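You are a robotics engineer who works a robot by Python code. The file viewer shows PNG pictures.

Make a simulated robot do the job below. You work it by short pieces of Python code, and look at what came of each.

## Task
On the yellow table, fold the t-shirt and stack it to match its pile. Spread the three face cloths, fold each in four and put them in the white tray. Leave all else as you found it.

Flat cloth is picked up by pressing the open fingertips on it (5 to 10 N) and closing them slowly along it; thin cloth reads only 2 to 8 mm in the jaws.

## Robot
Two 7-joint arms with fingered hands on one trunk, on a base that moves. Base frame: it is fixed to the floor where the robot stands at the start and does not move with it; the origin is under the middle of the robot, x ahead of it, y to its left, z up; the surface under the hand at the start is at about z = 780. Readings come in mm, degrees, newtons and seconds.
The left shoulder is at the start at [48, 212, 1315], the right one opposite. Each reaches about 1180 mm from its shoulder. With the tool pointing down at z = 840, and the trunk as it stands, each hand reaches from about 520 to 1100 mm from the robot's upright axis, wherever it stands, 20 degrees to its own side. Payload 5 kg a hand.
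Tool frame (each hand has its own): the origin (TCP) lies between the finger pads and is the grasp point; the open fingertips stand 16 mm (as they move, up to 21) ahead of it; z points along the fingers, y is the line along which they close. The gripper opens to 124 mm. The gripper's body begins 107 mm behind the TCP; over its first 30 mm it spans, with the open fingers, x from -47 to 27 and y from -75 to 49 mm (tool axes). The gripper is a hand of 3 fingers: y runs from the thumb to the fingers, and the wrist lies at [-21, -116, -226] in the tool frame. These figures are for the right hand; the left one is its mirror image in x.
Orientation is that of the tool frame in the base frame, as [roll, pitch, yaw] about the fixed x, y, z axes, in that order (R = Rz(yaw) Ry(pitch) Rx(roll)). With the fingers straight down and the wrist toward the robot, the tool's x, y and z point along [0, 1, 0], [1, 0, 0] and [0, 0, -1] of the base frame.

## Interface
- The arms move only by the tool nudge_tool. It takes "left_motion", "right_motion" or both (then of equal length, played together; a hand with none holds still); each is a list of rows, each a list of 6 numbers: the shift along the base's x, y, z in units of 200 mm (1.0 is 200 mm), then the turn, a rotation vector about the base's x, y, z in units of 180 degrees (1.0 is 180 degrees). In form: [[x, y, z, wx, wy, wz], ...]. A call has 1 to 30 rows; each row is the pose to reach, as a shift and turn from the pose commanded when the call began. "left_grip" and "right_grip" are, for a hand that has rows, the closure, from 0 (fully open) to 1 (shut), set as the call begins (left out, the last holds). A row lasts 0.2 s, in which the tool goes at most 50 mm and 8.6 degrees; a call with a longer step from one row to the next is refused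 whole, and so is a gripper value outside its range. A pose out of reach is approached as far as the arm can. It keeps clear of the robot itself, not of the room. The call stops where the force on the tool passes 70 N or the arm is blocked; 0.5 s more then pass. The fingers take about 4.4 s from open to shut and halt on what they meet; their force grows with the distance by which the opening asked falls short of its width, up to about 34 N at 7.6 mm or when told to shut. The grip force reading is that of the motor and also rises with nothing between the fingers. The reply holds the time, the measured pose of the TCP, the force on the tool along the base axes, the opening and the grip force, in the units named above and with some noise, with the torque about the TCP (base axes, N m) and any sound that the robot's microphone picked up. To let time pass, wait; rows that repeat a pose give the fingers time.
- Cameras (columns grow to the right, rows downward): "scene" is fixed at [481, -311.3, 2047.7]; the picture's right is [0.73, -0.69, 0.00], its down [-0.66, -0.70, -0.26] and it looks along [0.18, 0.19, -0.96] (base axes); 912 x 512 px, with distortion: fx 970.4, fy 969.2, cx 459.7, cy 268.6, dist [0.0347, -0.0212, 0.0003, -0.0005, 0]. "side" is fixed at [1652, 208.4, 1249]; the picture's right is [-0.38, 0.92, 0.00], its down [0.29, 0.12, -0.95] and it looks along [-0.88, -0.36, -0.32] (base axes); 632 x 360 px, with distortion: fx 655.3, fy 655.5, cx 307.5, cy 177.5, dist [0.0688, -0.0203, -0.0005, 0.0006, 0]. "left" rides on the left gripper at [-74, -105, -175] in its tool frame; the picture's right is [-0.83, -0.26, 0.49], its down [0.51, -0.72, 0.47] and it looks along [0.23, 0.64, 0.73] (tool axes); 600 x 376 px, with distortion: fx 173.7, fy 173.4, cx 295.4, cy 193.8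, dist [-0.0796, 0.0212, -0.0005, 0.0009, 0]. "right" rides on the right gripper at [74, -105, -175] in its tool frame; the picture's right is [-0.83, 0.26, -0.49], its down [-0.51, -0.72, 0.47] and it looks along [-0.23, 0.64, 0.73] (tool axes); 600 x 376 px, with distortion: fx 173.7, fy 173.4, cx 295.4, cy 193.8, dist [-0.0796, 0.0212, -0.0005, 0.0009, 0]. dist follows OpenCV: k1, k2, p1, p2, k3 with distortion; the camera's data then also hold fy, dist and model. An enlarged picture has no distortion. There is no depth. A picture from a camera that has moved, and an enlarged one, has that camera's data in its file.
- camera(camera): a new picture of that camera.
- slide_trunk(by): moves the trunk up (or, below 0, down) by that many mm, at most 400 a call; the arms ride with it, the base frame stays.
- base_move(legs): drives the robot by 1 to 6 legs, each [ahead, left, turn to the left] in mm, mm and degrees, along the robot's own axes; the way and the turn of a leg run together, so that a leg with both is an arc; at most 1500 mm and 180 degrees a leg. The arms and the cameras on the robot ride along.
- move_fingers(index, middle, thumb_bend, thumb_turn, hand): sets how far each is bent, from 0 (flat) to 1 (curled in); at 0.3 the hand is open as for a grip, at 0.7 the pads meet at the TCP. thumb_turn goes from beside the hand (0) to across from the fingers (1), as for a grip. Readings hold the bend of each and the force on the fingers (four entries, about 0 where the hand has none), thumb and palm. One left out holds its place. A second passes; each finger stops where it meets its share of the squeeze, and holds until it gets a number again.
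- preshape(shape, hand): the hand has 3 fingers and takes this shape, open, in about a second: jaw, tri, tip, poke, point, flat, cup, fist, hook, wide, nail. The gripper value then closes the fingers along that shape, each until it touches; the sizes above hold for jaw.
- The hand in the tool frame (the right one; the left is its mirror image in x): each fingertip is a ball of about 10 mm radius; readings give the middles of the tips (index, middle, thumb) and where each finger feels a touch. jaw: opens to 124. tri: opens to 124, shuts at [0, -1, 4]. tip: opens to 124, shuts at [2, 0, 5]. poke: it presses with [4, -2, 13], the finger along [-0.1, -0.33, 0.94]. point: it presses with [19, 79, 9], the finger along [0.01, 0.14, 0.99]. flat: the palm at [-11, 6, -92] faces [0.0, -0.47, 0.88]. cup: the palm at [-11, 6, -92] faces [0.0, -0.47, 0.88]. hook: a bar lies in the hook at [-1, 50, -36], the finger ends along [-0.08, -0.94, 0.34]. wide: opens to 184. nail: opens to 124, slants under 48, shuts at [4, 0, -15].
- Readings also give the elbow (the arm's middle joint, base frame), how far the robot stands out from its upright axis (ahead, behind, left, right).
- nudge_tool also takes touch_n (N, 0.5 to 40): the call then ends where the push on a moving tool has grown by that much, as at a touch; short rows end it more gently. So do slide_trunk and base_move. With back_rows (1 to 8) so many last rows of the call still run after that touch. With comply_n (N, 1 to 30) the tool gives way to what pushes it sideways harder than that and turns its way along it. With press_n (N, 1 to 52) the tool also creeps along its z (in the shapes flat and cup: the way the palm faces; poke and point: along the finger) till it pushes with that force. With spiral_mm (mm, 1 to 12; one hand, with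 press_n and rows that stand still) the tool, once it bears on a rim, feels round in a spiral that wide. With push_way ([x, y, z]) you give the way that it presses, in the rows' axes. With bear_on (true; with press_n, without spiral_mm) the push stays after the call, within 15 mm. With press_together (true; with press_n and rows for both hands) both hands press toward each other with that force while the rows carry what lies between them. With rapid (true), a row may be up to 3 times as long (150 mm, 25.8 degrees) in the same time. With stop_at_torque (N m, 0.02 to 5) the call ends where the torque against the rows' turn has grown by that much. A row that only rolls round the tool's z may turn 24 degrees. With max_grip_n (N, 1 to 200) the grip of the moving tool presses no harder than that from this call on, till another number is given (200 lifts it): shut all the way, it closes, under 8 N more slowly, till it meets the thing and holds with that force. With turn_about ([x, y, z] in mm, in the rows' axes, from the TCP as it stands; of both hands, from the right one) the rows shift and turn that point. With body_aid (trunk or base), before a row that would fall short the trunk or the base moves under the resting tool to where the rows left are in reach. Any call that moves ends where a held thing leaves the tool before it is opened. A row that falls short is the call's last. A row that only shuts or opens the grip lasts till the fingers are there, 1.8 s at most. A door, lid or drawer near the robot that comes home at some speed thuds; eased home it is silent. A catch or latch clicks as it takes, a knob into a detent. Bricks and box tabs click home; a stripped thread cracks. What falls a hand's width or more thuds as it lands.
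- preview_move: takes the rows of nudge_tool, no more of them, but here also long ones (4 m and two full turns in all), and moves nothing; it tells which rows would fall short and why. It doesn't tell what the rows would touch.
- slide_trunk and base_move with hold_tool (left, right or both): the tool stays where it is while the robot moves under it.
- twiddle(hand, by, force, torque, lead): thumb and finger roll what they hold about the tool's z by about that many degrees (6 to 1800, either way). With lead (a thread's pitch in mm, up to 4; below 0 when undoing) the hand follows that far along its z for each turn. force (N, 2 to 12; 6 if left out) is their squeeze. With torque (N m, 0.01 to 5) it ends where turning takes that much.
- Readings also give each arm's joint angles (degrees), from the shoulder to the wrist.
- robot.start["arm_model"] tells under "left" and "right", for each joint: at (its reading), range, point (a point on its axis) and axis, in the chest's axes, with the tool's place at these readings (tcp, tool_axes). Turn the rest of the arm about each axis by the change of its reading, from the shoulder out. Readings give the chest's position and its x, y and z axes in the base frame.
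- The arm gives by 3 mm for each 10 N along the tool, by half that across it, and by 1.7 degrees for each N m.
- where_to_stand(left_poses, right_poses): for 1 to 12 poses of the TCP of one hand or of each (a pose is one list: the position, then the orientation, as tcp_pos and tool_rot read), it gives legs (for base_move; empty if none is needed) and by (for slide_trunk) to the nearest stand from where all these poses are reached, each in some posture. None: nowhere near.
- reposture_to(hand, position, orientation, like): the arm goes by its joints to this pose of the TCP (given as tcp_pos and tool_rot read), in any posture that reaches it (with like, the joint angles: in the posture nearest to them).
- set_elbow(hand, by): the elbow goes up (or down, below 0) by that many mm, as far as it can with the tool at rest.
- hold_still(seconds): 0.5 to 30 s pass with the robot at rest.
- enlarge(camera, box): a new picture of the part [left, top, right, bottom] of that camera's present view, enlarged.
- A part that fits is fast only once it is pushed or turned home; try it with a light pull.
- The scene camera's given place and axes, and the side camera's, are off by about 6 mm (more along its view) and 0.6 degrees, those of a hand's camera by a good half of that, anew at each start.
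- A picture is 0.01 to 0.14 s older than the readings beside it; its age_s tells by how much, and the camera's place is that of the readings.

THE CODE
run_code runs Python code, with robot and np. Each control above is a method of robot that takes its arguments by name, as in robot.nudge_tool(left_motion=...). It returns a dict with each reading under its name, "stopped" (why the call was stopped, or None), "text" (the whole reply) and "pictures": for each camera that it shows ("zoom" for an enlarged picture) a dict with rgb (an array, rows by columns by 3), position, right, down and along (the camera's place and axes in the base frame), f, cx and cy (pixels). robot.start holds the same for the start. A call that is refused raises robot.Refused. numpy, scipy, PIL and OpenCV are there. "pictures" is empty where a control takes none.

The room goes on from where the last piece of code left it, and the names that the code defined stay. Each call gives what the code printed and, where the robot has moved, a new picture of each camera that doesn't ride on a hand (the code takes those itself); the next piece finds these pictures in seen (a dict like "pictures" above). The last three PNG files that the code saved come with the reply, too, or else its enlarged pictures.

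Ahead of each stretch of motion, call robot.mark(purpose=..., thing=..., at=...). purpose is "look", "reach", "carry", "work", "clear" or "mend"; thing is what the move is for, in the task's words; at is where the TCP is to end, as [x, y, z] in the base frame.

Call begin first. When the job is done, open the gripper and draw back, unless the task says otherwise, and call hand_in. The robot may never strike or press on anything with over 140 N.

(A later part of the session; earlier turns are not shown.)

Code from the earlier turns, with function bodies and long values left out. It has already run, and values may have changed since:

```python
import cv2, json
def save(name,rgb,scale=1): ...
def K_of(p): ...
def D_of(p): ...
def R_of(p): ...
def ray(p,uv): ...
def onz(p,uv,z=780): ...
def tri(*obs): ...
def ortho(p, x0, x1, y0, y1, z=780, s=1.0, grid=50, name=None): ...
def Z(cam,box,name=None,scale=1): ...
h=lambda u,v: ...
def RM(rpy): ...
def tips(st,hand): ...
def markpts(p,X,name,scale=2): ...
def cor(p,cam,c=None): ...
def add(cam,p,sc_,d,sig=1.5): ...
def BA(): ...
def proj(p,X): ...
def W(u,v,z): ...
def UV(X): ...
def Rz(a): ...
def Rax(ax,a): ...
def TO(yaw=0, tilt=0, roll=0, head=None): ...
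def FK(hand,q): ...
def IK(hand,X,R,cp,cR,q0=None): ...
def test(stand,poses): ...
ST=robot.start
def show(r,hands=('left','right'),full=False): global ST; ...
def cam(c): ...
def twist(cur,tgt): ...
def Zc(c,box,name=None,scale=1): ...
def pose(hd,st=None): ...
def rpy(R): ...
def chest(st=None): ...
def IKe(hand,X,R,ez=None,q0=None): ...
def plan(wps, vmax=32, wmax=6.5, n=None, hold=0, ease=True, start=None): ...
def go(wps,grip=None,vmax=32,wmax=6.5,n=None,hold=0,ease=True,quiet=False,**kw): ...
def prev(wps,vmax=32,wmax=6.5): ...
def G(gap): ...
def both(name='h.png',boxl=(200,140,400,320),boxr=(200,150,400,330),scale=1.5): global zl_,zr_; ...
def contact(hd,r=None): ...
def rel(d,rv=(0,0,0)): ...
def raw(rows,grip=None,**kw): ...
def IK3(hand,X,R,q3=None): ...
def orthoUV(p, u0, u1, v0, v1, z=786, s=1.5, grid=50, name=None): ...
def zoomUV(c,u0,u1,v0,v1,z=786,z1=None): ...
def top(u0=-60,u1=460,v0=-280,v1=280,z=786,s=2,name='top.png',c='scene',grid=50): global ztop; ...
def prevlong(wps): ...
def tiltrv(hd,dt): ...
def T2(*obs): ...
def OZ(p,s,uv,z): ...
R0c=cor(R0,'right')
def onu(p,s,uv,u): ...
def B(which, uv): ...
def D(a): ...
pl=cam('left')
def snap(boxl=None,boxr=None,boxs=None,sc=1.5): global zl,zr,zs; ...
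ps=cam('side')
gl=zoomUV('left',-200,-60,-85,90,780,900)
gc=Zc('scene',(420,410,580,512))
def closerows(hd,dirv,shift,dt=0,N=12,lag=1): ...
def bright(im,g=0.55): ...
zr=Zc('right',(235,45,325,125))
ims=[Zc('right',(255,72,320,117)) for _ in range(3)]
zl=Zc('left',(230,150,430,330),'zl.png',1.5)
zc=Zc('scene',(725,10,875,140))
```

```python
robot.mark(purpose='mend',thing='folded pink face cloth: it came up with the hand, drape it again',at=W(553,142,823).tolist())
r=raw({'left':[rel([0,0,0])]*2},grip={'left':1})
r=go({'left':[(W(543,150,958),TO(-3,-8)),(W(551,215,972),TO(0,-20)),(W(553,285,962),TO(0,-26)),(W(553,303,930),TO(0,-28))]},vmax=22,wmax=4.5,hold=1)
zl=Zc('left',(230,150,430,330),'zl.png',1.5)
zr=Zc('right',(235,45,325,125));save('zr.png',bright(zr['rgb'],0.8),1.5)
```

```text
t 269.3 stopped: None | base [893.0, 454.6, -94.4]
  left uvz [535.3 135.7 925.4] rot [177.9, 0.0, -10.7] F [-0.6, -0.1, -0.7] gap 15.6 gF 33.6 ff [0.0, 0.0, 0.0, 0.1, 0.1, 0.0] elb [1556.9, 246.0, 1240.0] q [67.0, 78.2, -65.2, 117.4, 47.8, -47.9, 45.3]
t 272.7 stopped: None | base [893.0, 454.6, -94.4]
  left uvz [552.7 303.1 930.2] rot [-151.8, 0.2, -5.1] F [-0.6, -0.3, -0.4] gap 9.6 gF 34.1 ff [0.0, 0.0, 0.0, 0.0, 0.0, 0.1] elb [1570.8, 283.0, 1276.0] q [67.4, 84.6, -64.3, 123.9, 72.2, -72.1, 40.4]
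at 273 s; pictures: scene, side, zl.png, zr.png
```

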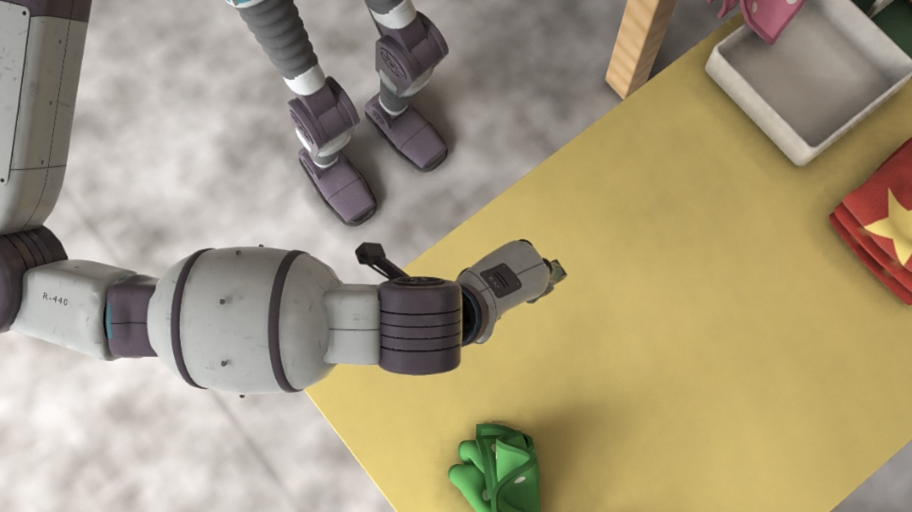

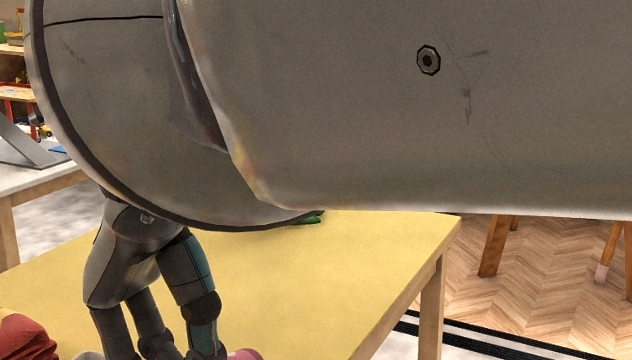

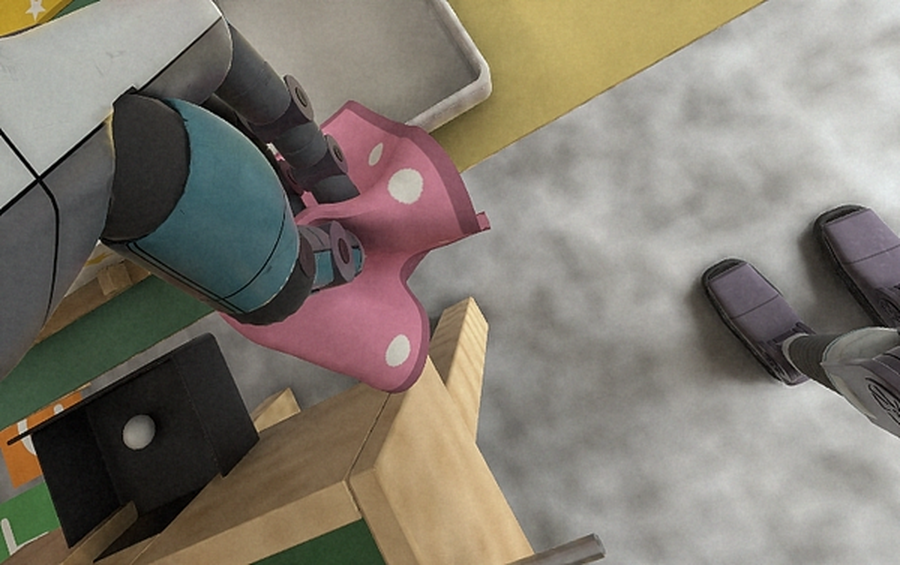

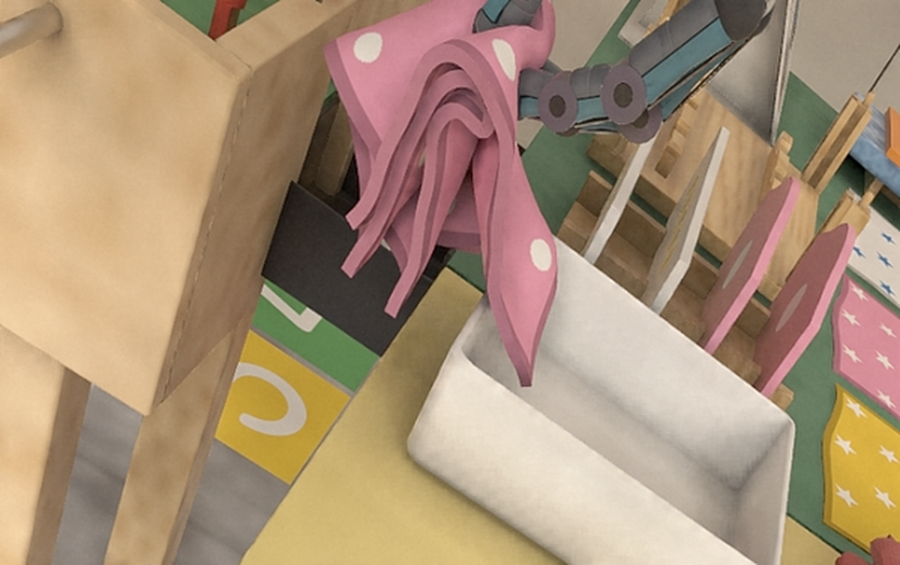

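```python
zc=Zc('scene',(690,0,830,70));save('zc.png',bright(zc['rgb'],0.7),1.2)
pc=cam('scene')
print('tip',T2((zr,1.5,(525,386)),(zl,1.5,(350,100)),(pc,1,(772,44))))
print('dot',T2((zr,1.5,(541,255)),(zl,1.5,(376,154))))
print('top corner',T2((zr,1.5,(349,220)),(zl,1.5,(476,233))))
print('2nd corner',T2((zr,1.5,(346,271)),(zl,1.5,(488,220))))
print('tube',T2((zr,1.5,(327,47)),(zl,1.5,(400,391))))
ims=[Zc('right',(250,45,310,115)) for _ in range(3)];zr2=ims[0]
save('zr.png',bright(np.mean([p['rgb'].astype(float) for p in ims],0),0.7),1.6)
```

```text
tip (array([538., 228., 816.]), [1.7, 1.4, 0.8])
dot (array([530., 264., 874.]), [11.5, 11.5])
top corner (array([507., 338., 845.]), [0.4, 0.4])
2nd corner (array([500., 333., 827.]), [2.6, 2.6])
tube (array([578., 386., 877.]), [0.0, 0.0])
at 273 s; pictures: zc.png, zr.png
```

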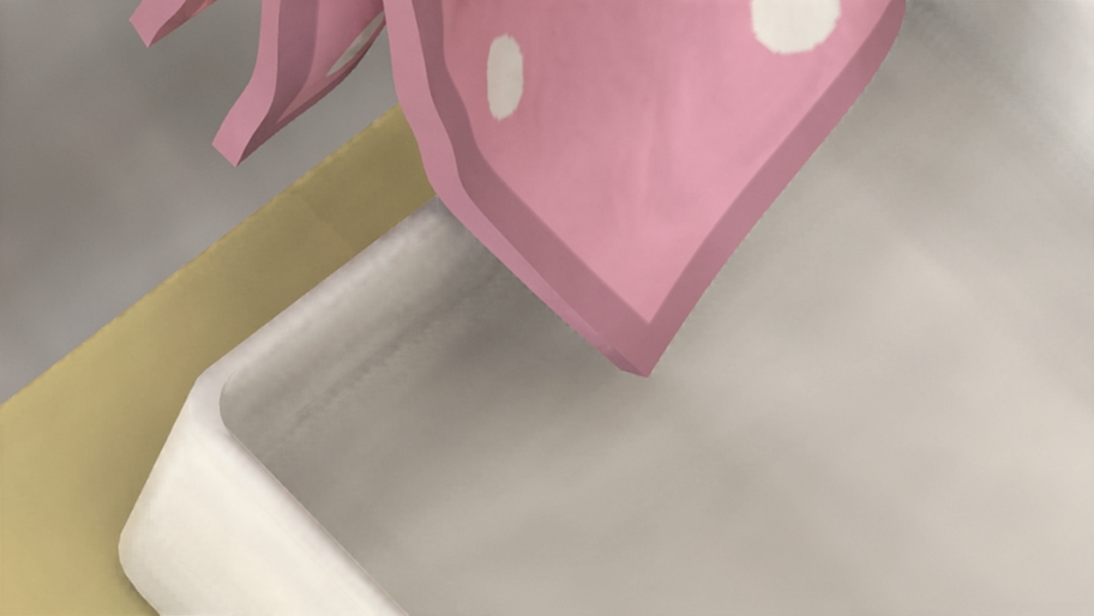

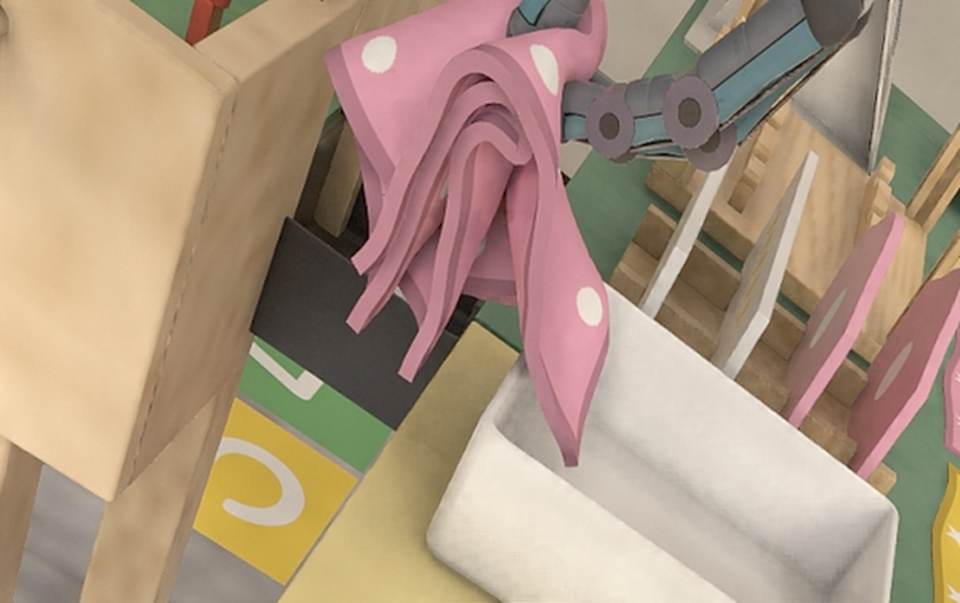

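```python
r=go({'left':[(W(553,306,975),TO(0,-28)),(W(553,322,992),TO(0,-28)),(W(553,330,965),TO(0,-28)),(W(553,322,940),TO(0,-28))]},vmax=18,wmax=4.5,hold=1)
zl=Zc('left',(230,150,430,330),'zl.png',1.5)
zr=Zc('right',(235,40,325,125));save('zr.png',bright(zr['rgb'],0.8),1.5)
```

```text
t 275.3 stopped: None | base [893.0, 454.6, -94.4]
  left uvz [553.6 321.4 939.8] rot [-152.2, -0.2, -5.1] F [-0.6, -0.1, -0.6] gap 9.6 gF 34.8 ff [0.0, 0.1, 0.0, 0.1, 0.0, 0.0] elb [1576.0, 299.0, 1289.0] q [65.9, 87.1, -62.9, 126.8, 72.3, -71.5, 41.3]
at 276 s; pictures: scene, side, zl.png, zr.png
```

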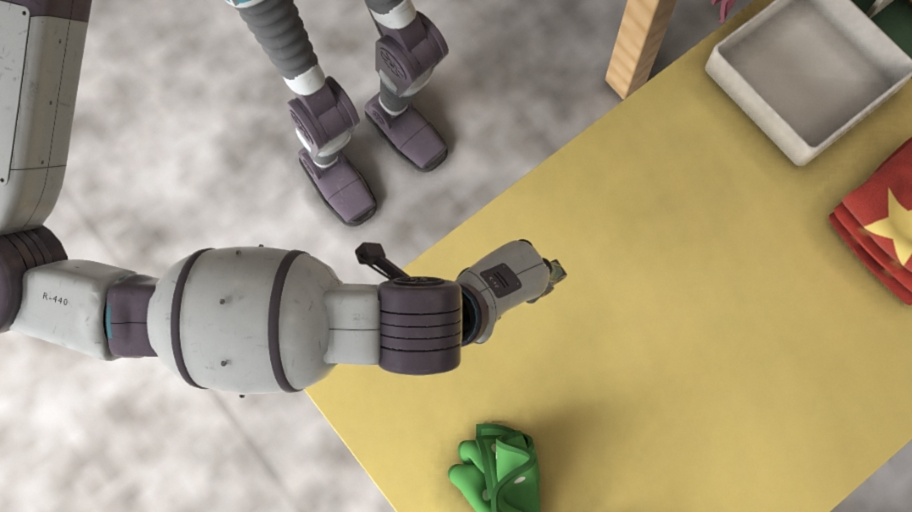

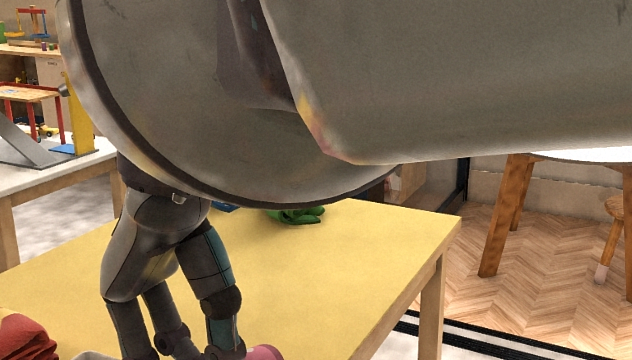

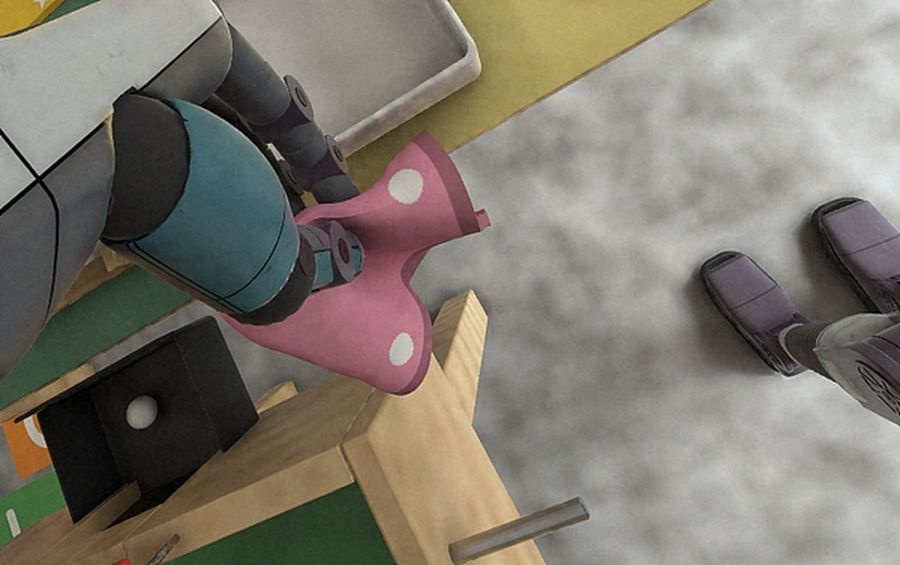

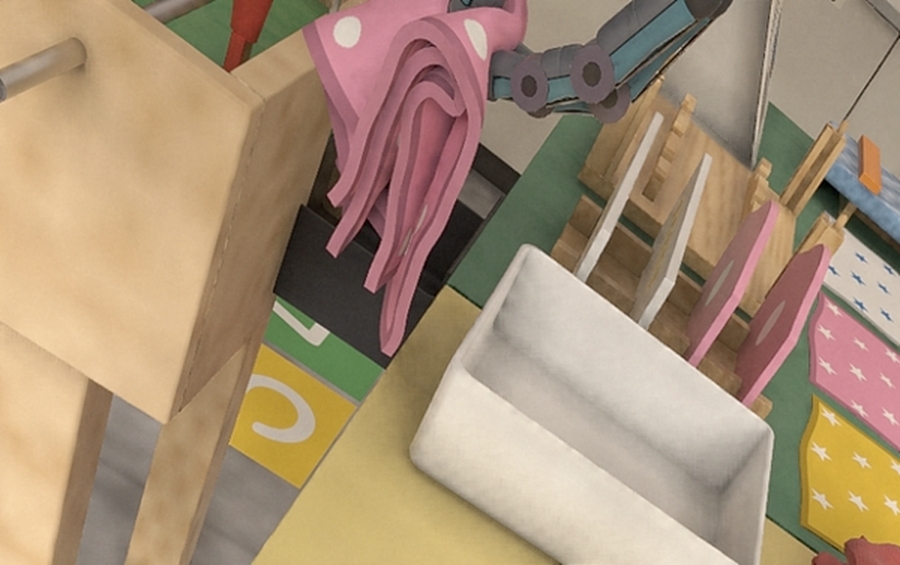

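```python
r=go({'left':[(W(553,292,924),TO(0,-27)),(W(553,262,902),TO(0,-25)),(W(553,215,870),TO(0,-20)),(W(553,190,846),TO(0,-16)),(W(553,168,829),TO(0,-11)),(W(553,148,822),TO(0,-5)),(W(553,134,820),TO(0,0))]},vmax=15,wmax=4.5,hold=1)
zl=Zc('left',(230,150,430,330),'zl.png',1.5)
zc=Zc('scene',(725,10,865,130));save('zc.png',bright(zc['rgb'],0.6),1.2)
top(400,700,0,330,810,2.5)
```

```text
t 280.0 stopped: None | base [893.0, 454.6, -94.4]
  left uvz [552.8 134.8 819.5] rot [-179.8, 0.0, -5.1] F [-0.3, 0.3, 0.4] gap 8.8 gF 33.6 ff [0.0, 0.0, 0.0, 0.0, 0.0, 0.1] elb [1543.1, 230.9, 1197.9] q [60.7, 73.4, -67.8, 109.9, 38.4, -44.8, 53.4]
at 280 s; pictures: scene, side, zl.png, zc.png, top.png
```

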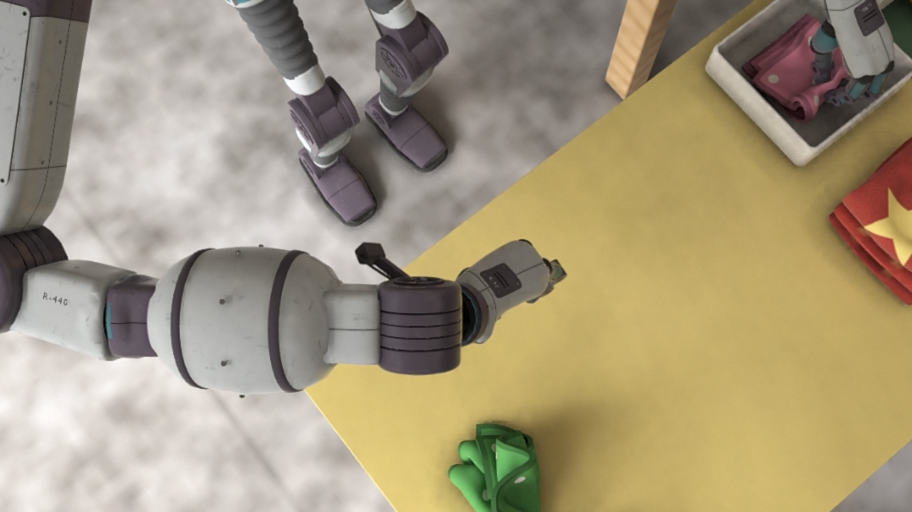

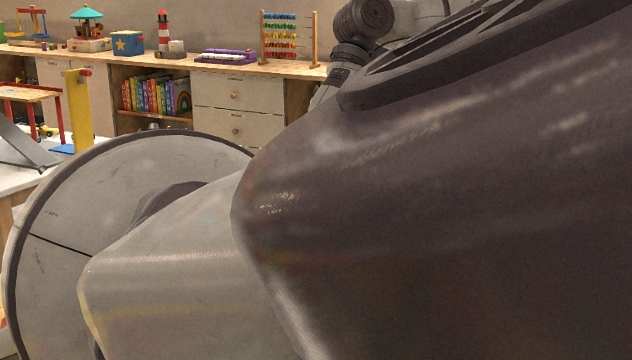

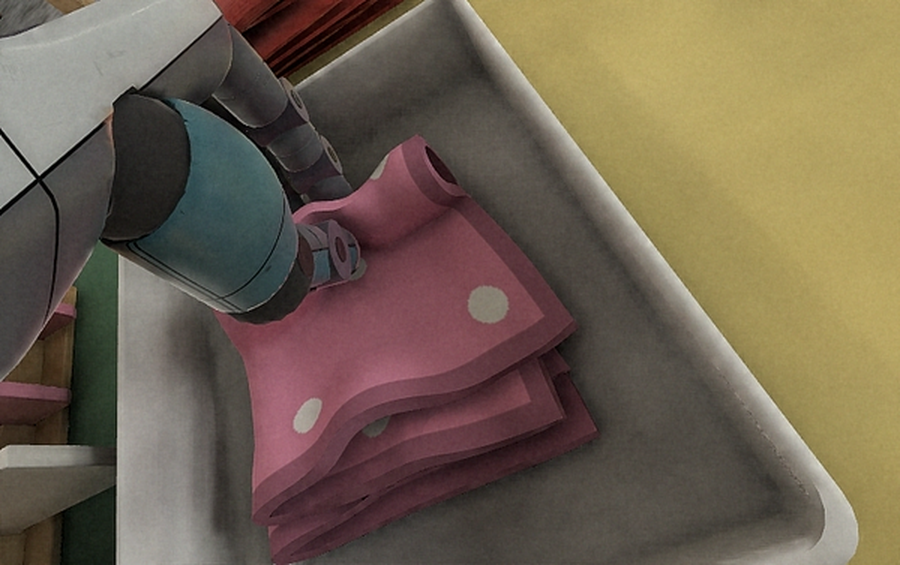

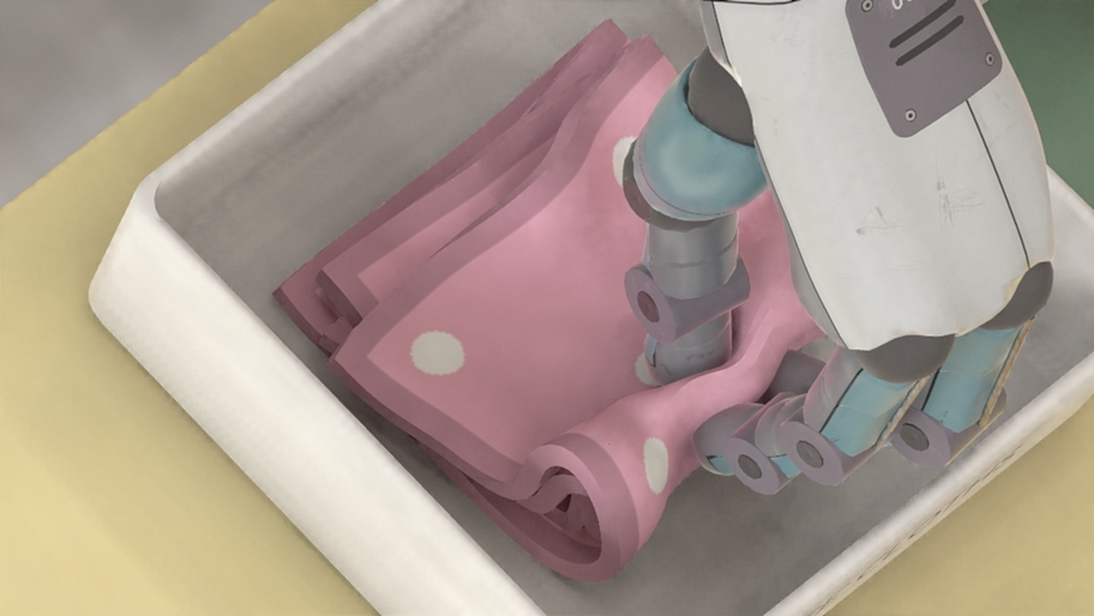

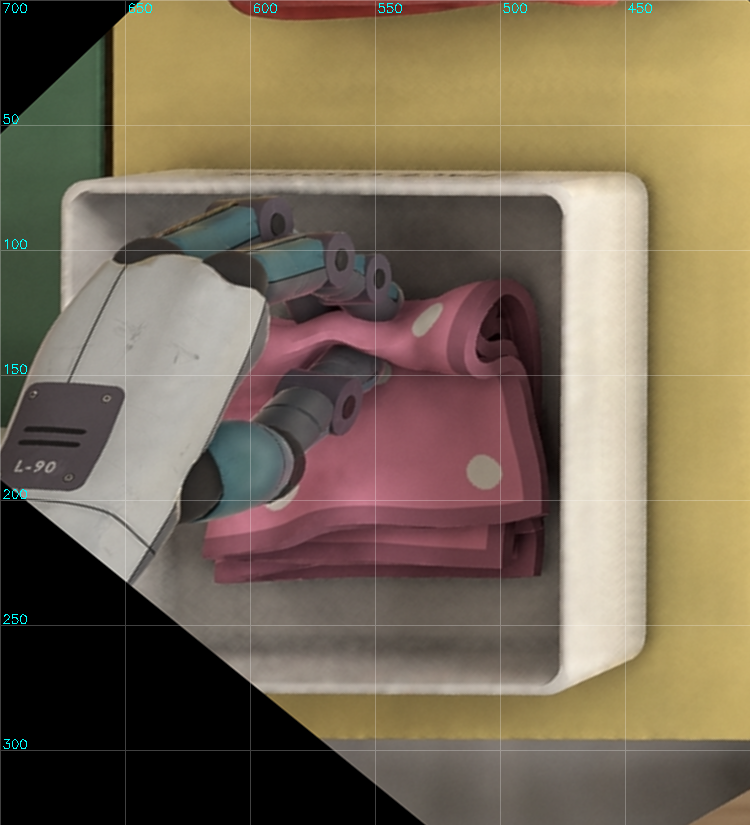

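```python
robot.mark(purpose='clear',thing='folded pink face cloth in the tray',at=W(553,150,900).tolist())
r=go({'left':[(W(553,143,826),TO(0,3)),(W(553,152,836),TO(0,6))]},grip={'left':G(64)},n=10,ease=False)
print([UV(t).round(0) for t in tips(ST,'left')])
zl=Zc('left',(230,150,430,330),'zl.png',1.5)
zc=Zc('scene',(725,10,875,140));save('zc.png',bright(zc['rgb'],0.6),1.2)
```

```text
t 282.4 stopped: None | base [893.0, 454.6, -94.4]
  left uvz [553.5 151.5 836.6] rot [174.1, 0.0, -4.6] F [-0.3, 0.1, -0.2] gap 63.6 gF 0.0 ff [0.0, 0.1, 0.1, 0.0, 0.1, 0.1] elb [1554.9, 256.9, 1214.0] q [56.4, 77.2, -66.0, 115.3, 27.0, -41.7, 63.7]
[array([545., 109., 835.]), array([570., 110., 838.]), array([553., 194., 828.])]
at 282 s; pictures: scene, side, zl.png, zc.png
```

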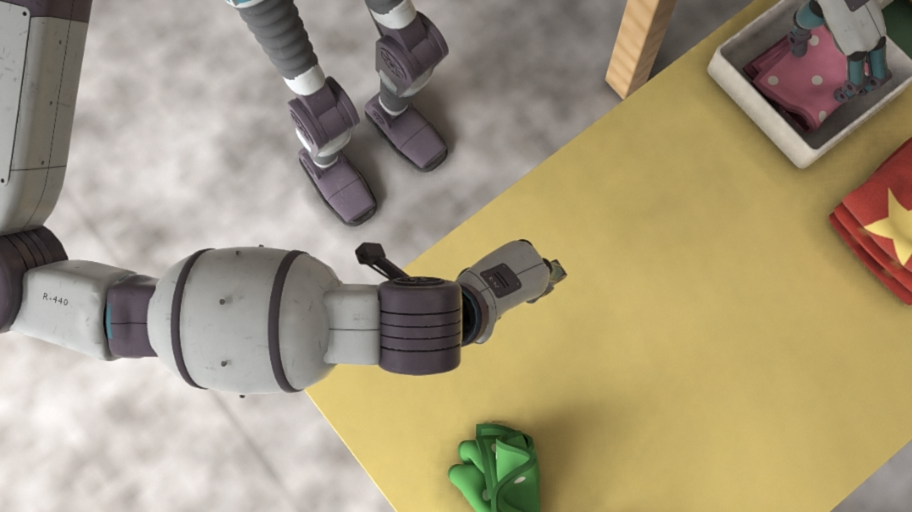

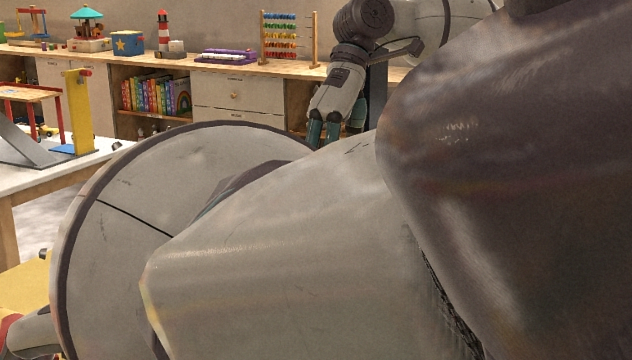

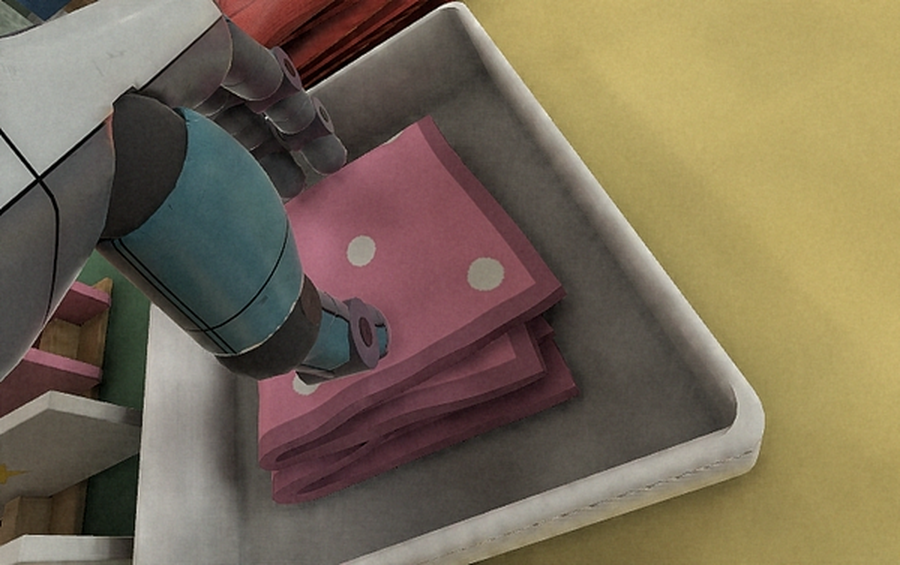

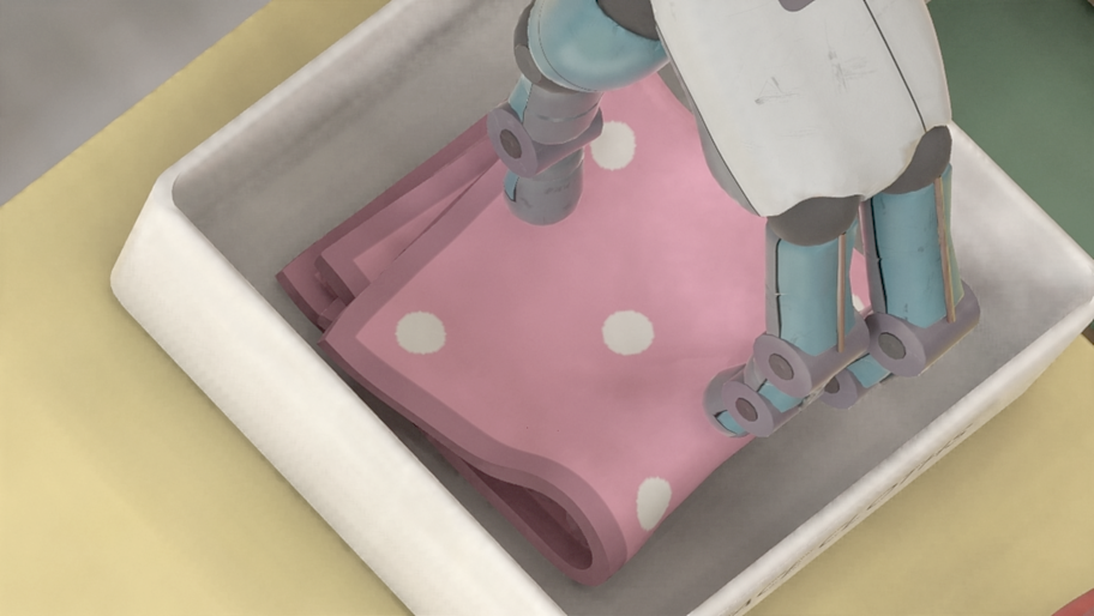

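```python
gr=Zc('right',(270,290,420,376),'gr.png',1.8)
gs=Zc('side',(230,130,350,240),'gs.png',1.5)
save('a.png',R0c['rgb'],2)
```

```text
at 282 s; pictures: gr.png, gs.png, a.png
```

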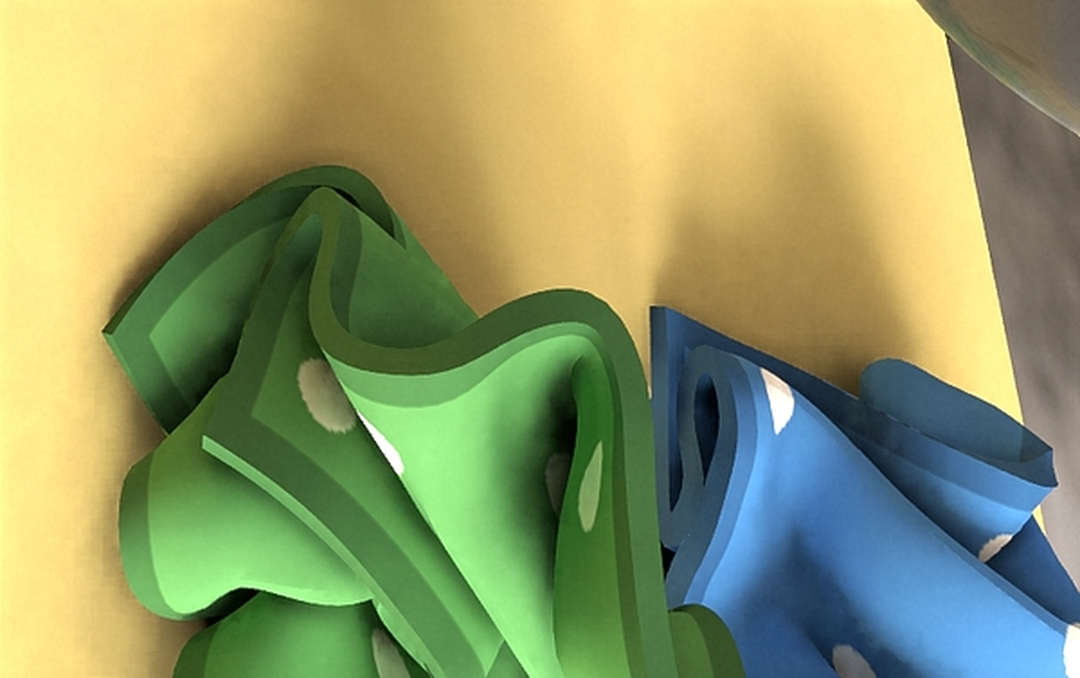

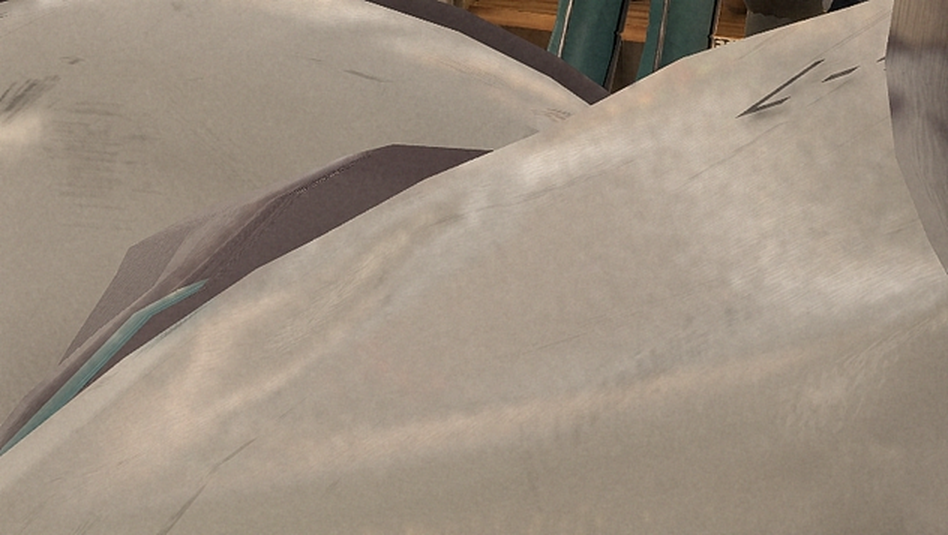

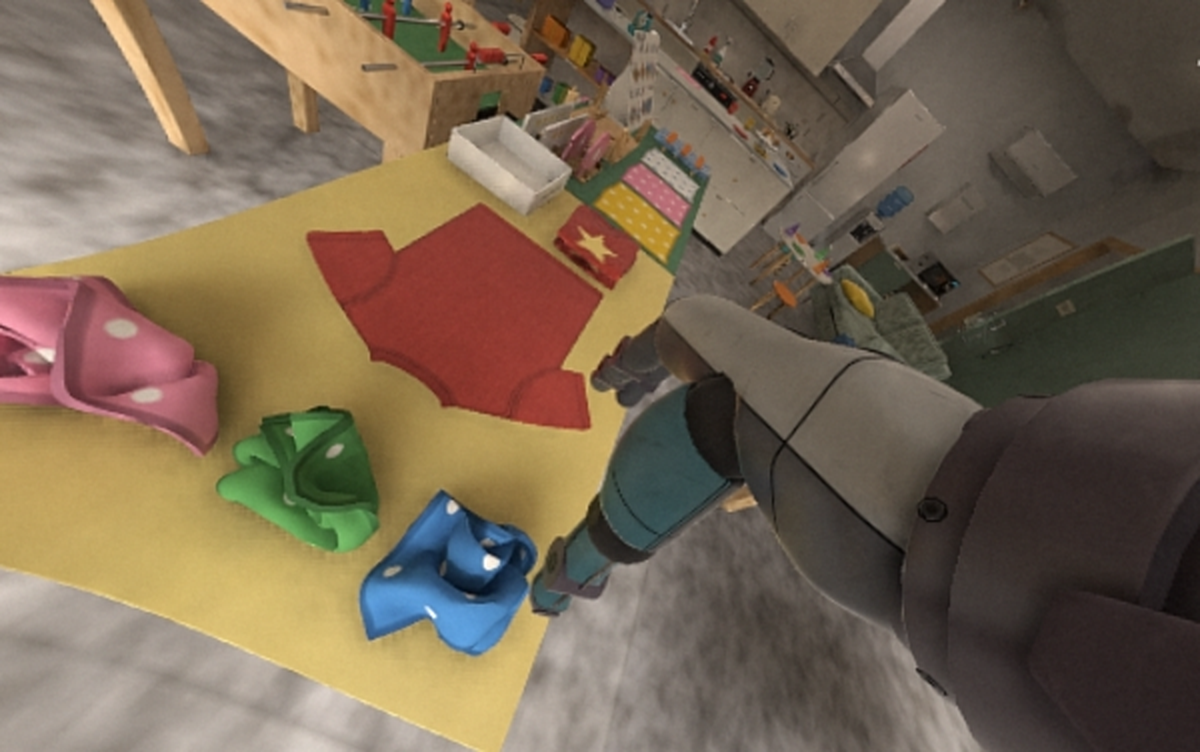

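```python
print('C1',T2((gl,1.6,(356,247)),(ps,1,(290,153)),(R0c,2,(288,500))))
print('C1',T2((gl,1.6,(356,247)),(ps,1,(290,153))))
print('dot',T2((gl,1.6,(410,390)),(gc,1.1,(610,387)),(gr,1.8,(592,487))))
print('shoulder',T2((gl,1.6,(420,265)),(gc,1.1,(468,450))))
print('valley',T2((gl,1.6,(465,345)),(gc,1.1,(680,265)),(gr,1.8,(570,305))))
im=cv2.resize(np.ascontiguousarray(R0c['rgb'][190:290,95:205]),None,fx=8,fy=8,interpolation=cv2.INTER_CUBIC);save('a.png',bright(im,0.7))
im=cv2.resize(np.ascontiguousarray(pl['rgb'][120:200,250:380]),None,fx=8,fy=8,interpolation=cv2.INTER_CUBIC);save('b.png',bright(im,0.7))
```

```text
C1 (array([-175.,  -21.,  887.]), [3.2, 5.0, 2.2])
C1 (array([-188.,  -24.,  882.]), [3.0, 3.0])
dot (array([-120.,  -23.,  844.]), [14.7, 11.0, 5.3])
shoulder (array([-156.,   -3.,  869.]), [0.5, 0.5])
valley (array([-92.,  -1., 860.]), [3.8, 2.8, 5.7])
at 282 s; pictures: a.png, b.png
```

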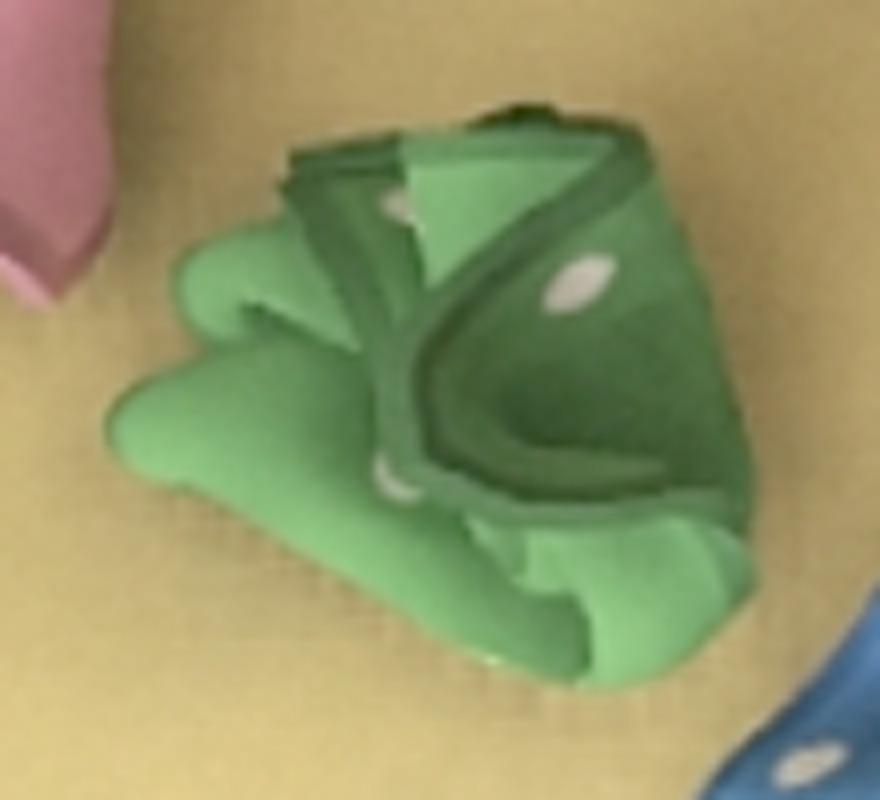

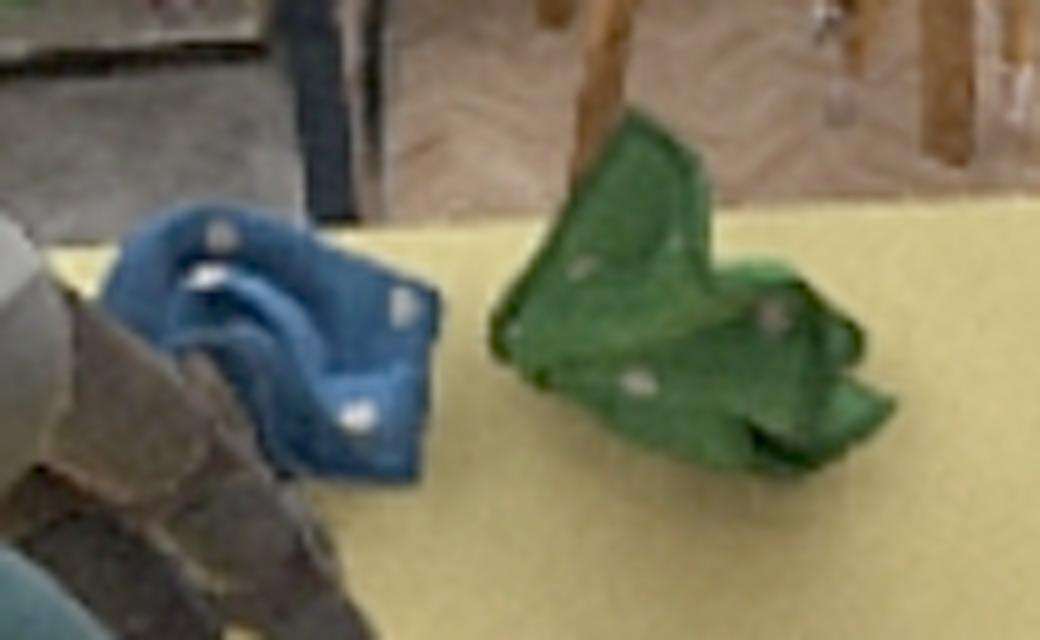

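```python
C1=W(-176,-22,885)
for R in [TO(-95,-20,20),TO(-90,-25,25),TO(-80,-25,20)]:
    Xg=C1+R[:,2]*26
    print(UV(Xg).round(0));IK3('left',Xg,R,-85);IK3('left',Xg-R[:,2]*70,R,-85)
IK3('right',W(-130,240,960),TO(80,0,-20));IK3('right',W(-130,240,960),TO(80,0,0))
print(UV(W(0,0,0)+TO(90,0,-30)[:,2]*100).round(0))
```

```text
[-168.  -32.  862.]
left  err 0.0 q [ 90. -11. -85.  48.  68. -60. -45.] elbow [ 227.  279. 1167.] bulge [  20.  130. 1133.] wrist [-130.   22. 1108.]
left  err 0.0 q [ 94. -10. -85.  56.  68. -64. -39.] elbow [ 234.  268. 1197.] bulge [  11.  141. 1181.] wrist [-150.   48. 1169.]
[-166.  -33.  864.]
left  err 0.0 q [ 89. -12. -85.  50.  58. -63. -38.] elbow [ 217.  283. 1162.] bulge [   3.  144. 1130.] wrist [-151.   43. 1106.]
left  err 0.0 q [ 93. -12. -85.  56.  59. -67. -33.] elbow [ 215.  275. 1190.] bulge [ -13.  158. 1175.] wrist [-178.   73. 1163.]
[-164.  -29.  863.]
left  err 0.0 q [ 90. -15. -85.  44.  60. -65. -29.] elbow [ 193.  288. 1172.] bulge [ -13.  138. 1136.] wrist [-162.   29. 1110.]
left  err 0.0 q [ 95. -16. -85.  47.  62. -69. -26.] elbow [ 181.  283. 1204.] bulge [ -36.  147. 1184.] wrist [-194.   48. 1170.]
right err 0.0 q [ 55.  80. -51. 131.  80. -43. -41.] elbow [-543.  629. 1238.] bulge [-364.  447. 1204.] wrist [-234.  316. 1179.]
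right err 0.0 q [ 60.  73. -51. 120.  99. -60. -44.] elbow [-525.  584. 1204.] bulge [-364.  384. 1193.] wrist [-248.  239. 1185.]
[ -0. -50. -87.]
at 282 s; pictures: none, as the robot has not moved
```

```python
Rg=TO(-95,-20,20);Xg=C1+Rg[:,2]*26;Xp=Xg-Rg[:,2]*70
robot.mark(purpose='reach',thing='green face cloth: standing corner',at=Xg.tolist())
wp={'left':[(W(552,152,890),TO(-3,5)),(W(450,120,975),TO(-22,2)),(W(120,30,990),TO(-65,-8,10)),(W(-130,0,965),TO(-90,-18,18)),(Xp,Rg)],
    'right':[(W(-20,172,930),TO(85,0,-1)),(W(-60,200,945),TO(83,0,-6)),(W(-125,238,960),TO(80,0,-14)),(W(-130,240,960),TO(80,0,-15)),(W(-130,240,960),TO(80,0,-15))]}
rows=plan(wp,37,6.5);print(len(rows['left']),robot.preview_move(left_motion=rows['left'],right_motion=rows['right'])['text'])
```

```text
26 every row is in reach
left fingertips at the last pose, as now bent (base frame): [[473.0, -276.0, 902.0], [466.0, -298.0, 911.0], [549.0, -298.0, 935.0]]
right fingertips at the last pose, as now bent (base frame): [[622.0, -50.0, 953.0], [616.0, -73.0, 959.0], [557.0, -41.0, 956.0]]
at 282 s; pictures: scene, side
```

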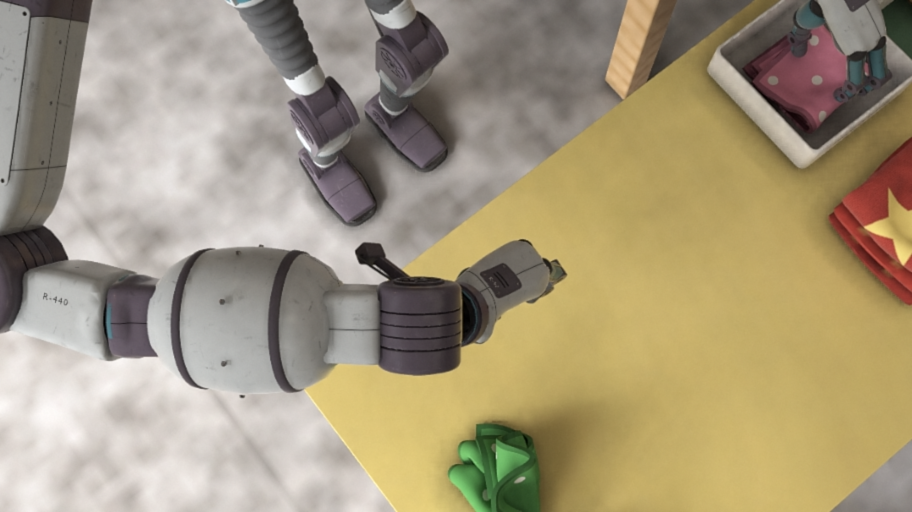

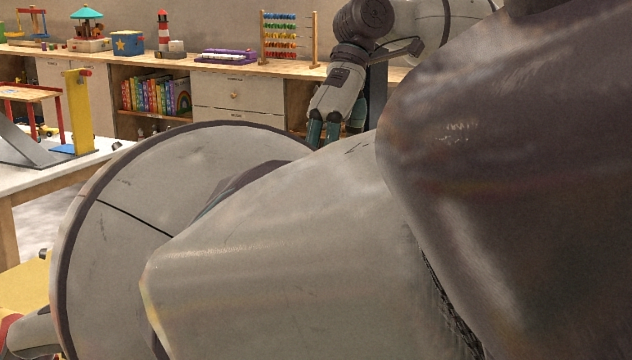

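```python
r=go(wp,grip={'left':G(48)},vmax=37,wmax=6.5,hold=1)
zl=Zc('left',(220,170,380,320),'zl.png',1.5)
zr=zoomUV('right',-250,-60,-100,100,780,950);save('zr.png',zr['rgb'],1.5)
zs=Zc('side',(170,110,350,240),'zs.png',1.5)
print([UV(t).round(0) for t in tips(ST,'left')])
```

```text
t 288.1 stopped: None | base [893.0, 454.6, -94.4]
  left uvz [-189.2   -5.2  923.9] rot [-158.9, -18.7, -106.8] F [-0.2, 0.2, -0.3] gap 49.6 gF 0.0 ff [0.0, 0.0, 0.1, 0.0, 0.1, 0.0] elb [952.9, -54.0, 1204.9] q [95.3, -9.9, -87.0, 55.5, 70.4, -62.8, -38.2]
  right uvz [-130.   239.9  960.5] rot [-179.9, 15.0, 75.1] F [-0.3, -0.2, 0.3] gap 43.2 gF 0.0 ff [0.1, 0.1, 0.0, 0.0, 0.0, 0.0] elb [216.0, 366.1, 1217.0] q [50.3, 77.3, -44.4, 128.4, 85.1, -48.9, -42.4]
[array([-218.,    3.,  906.]), array([-223.,  -17.,  914.]), array([-156.,   -9.,  934.])]
at 288 s; pictures: scene, side, zl.png, zr.png, zs.png
```

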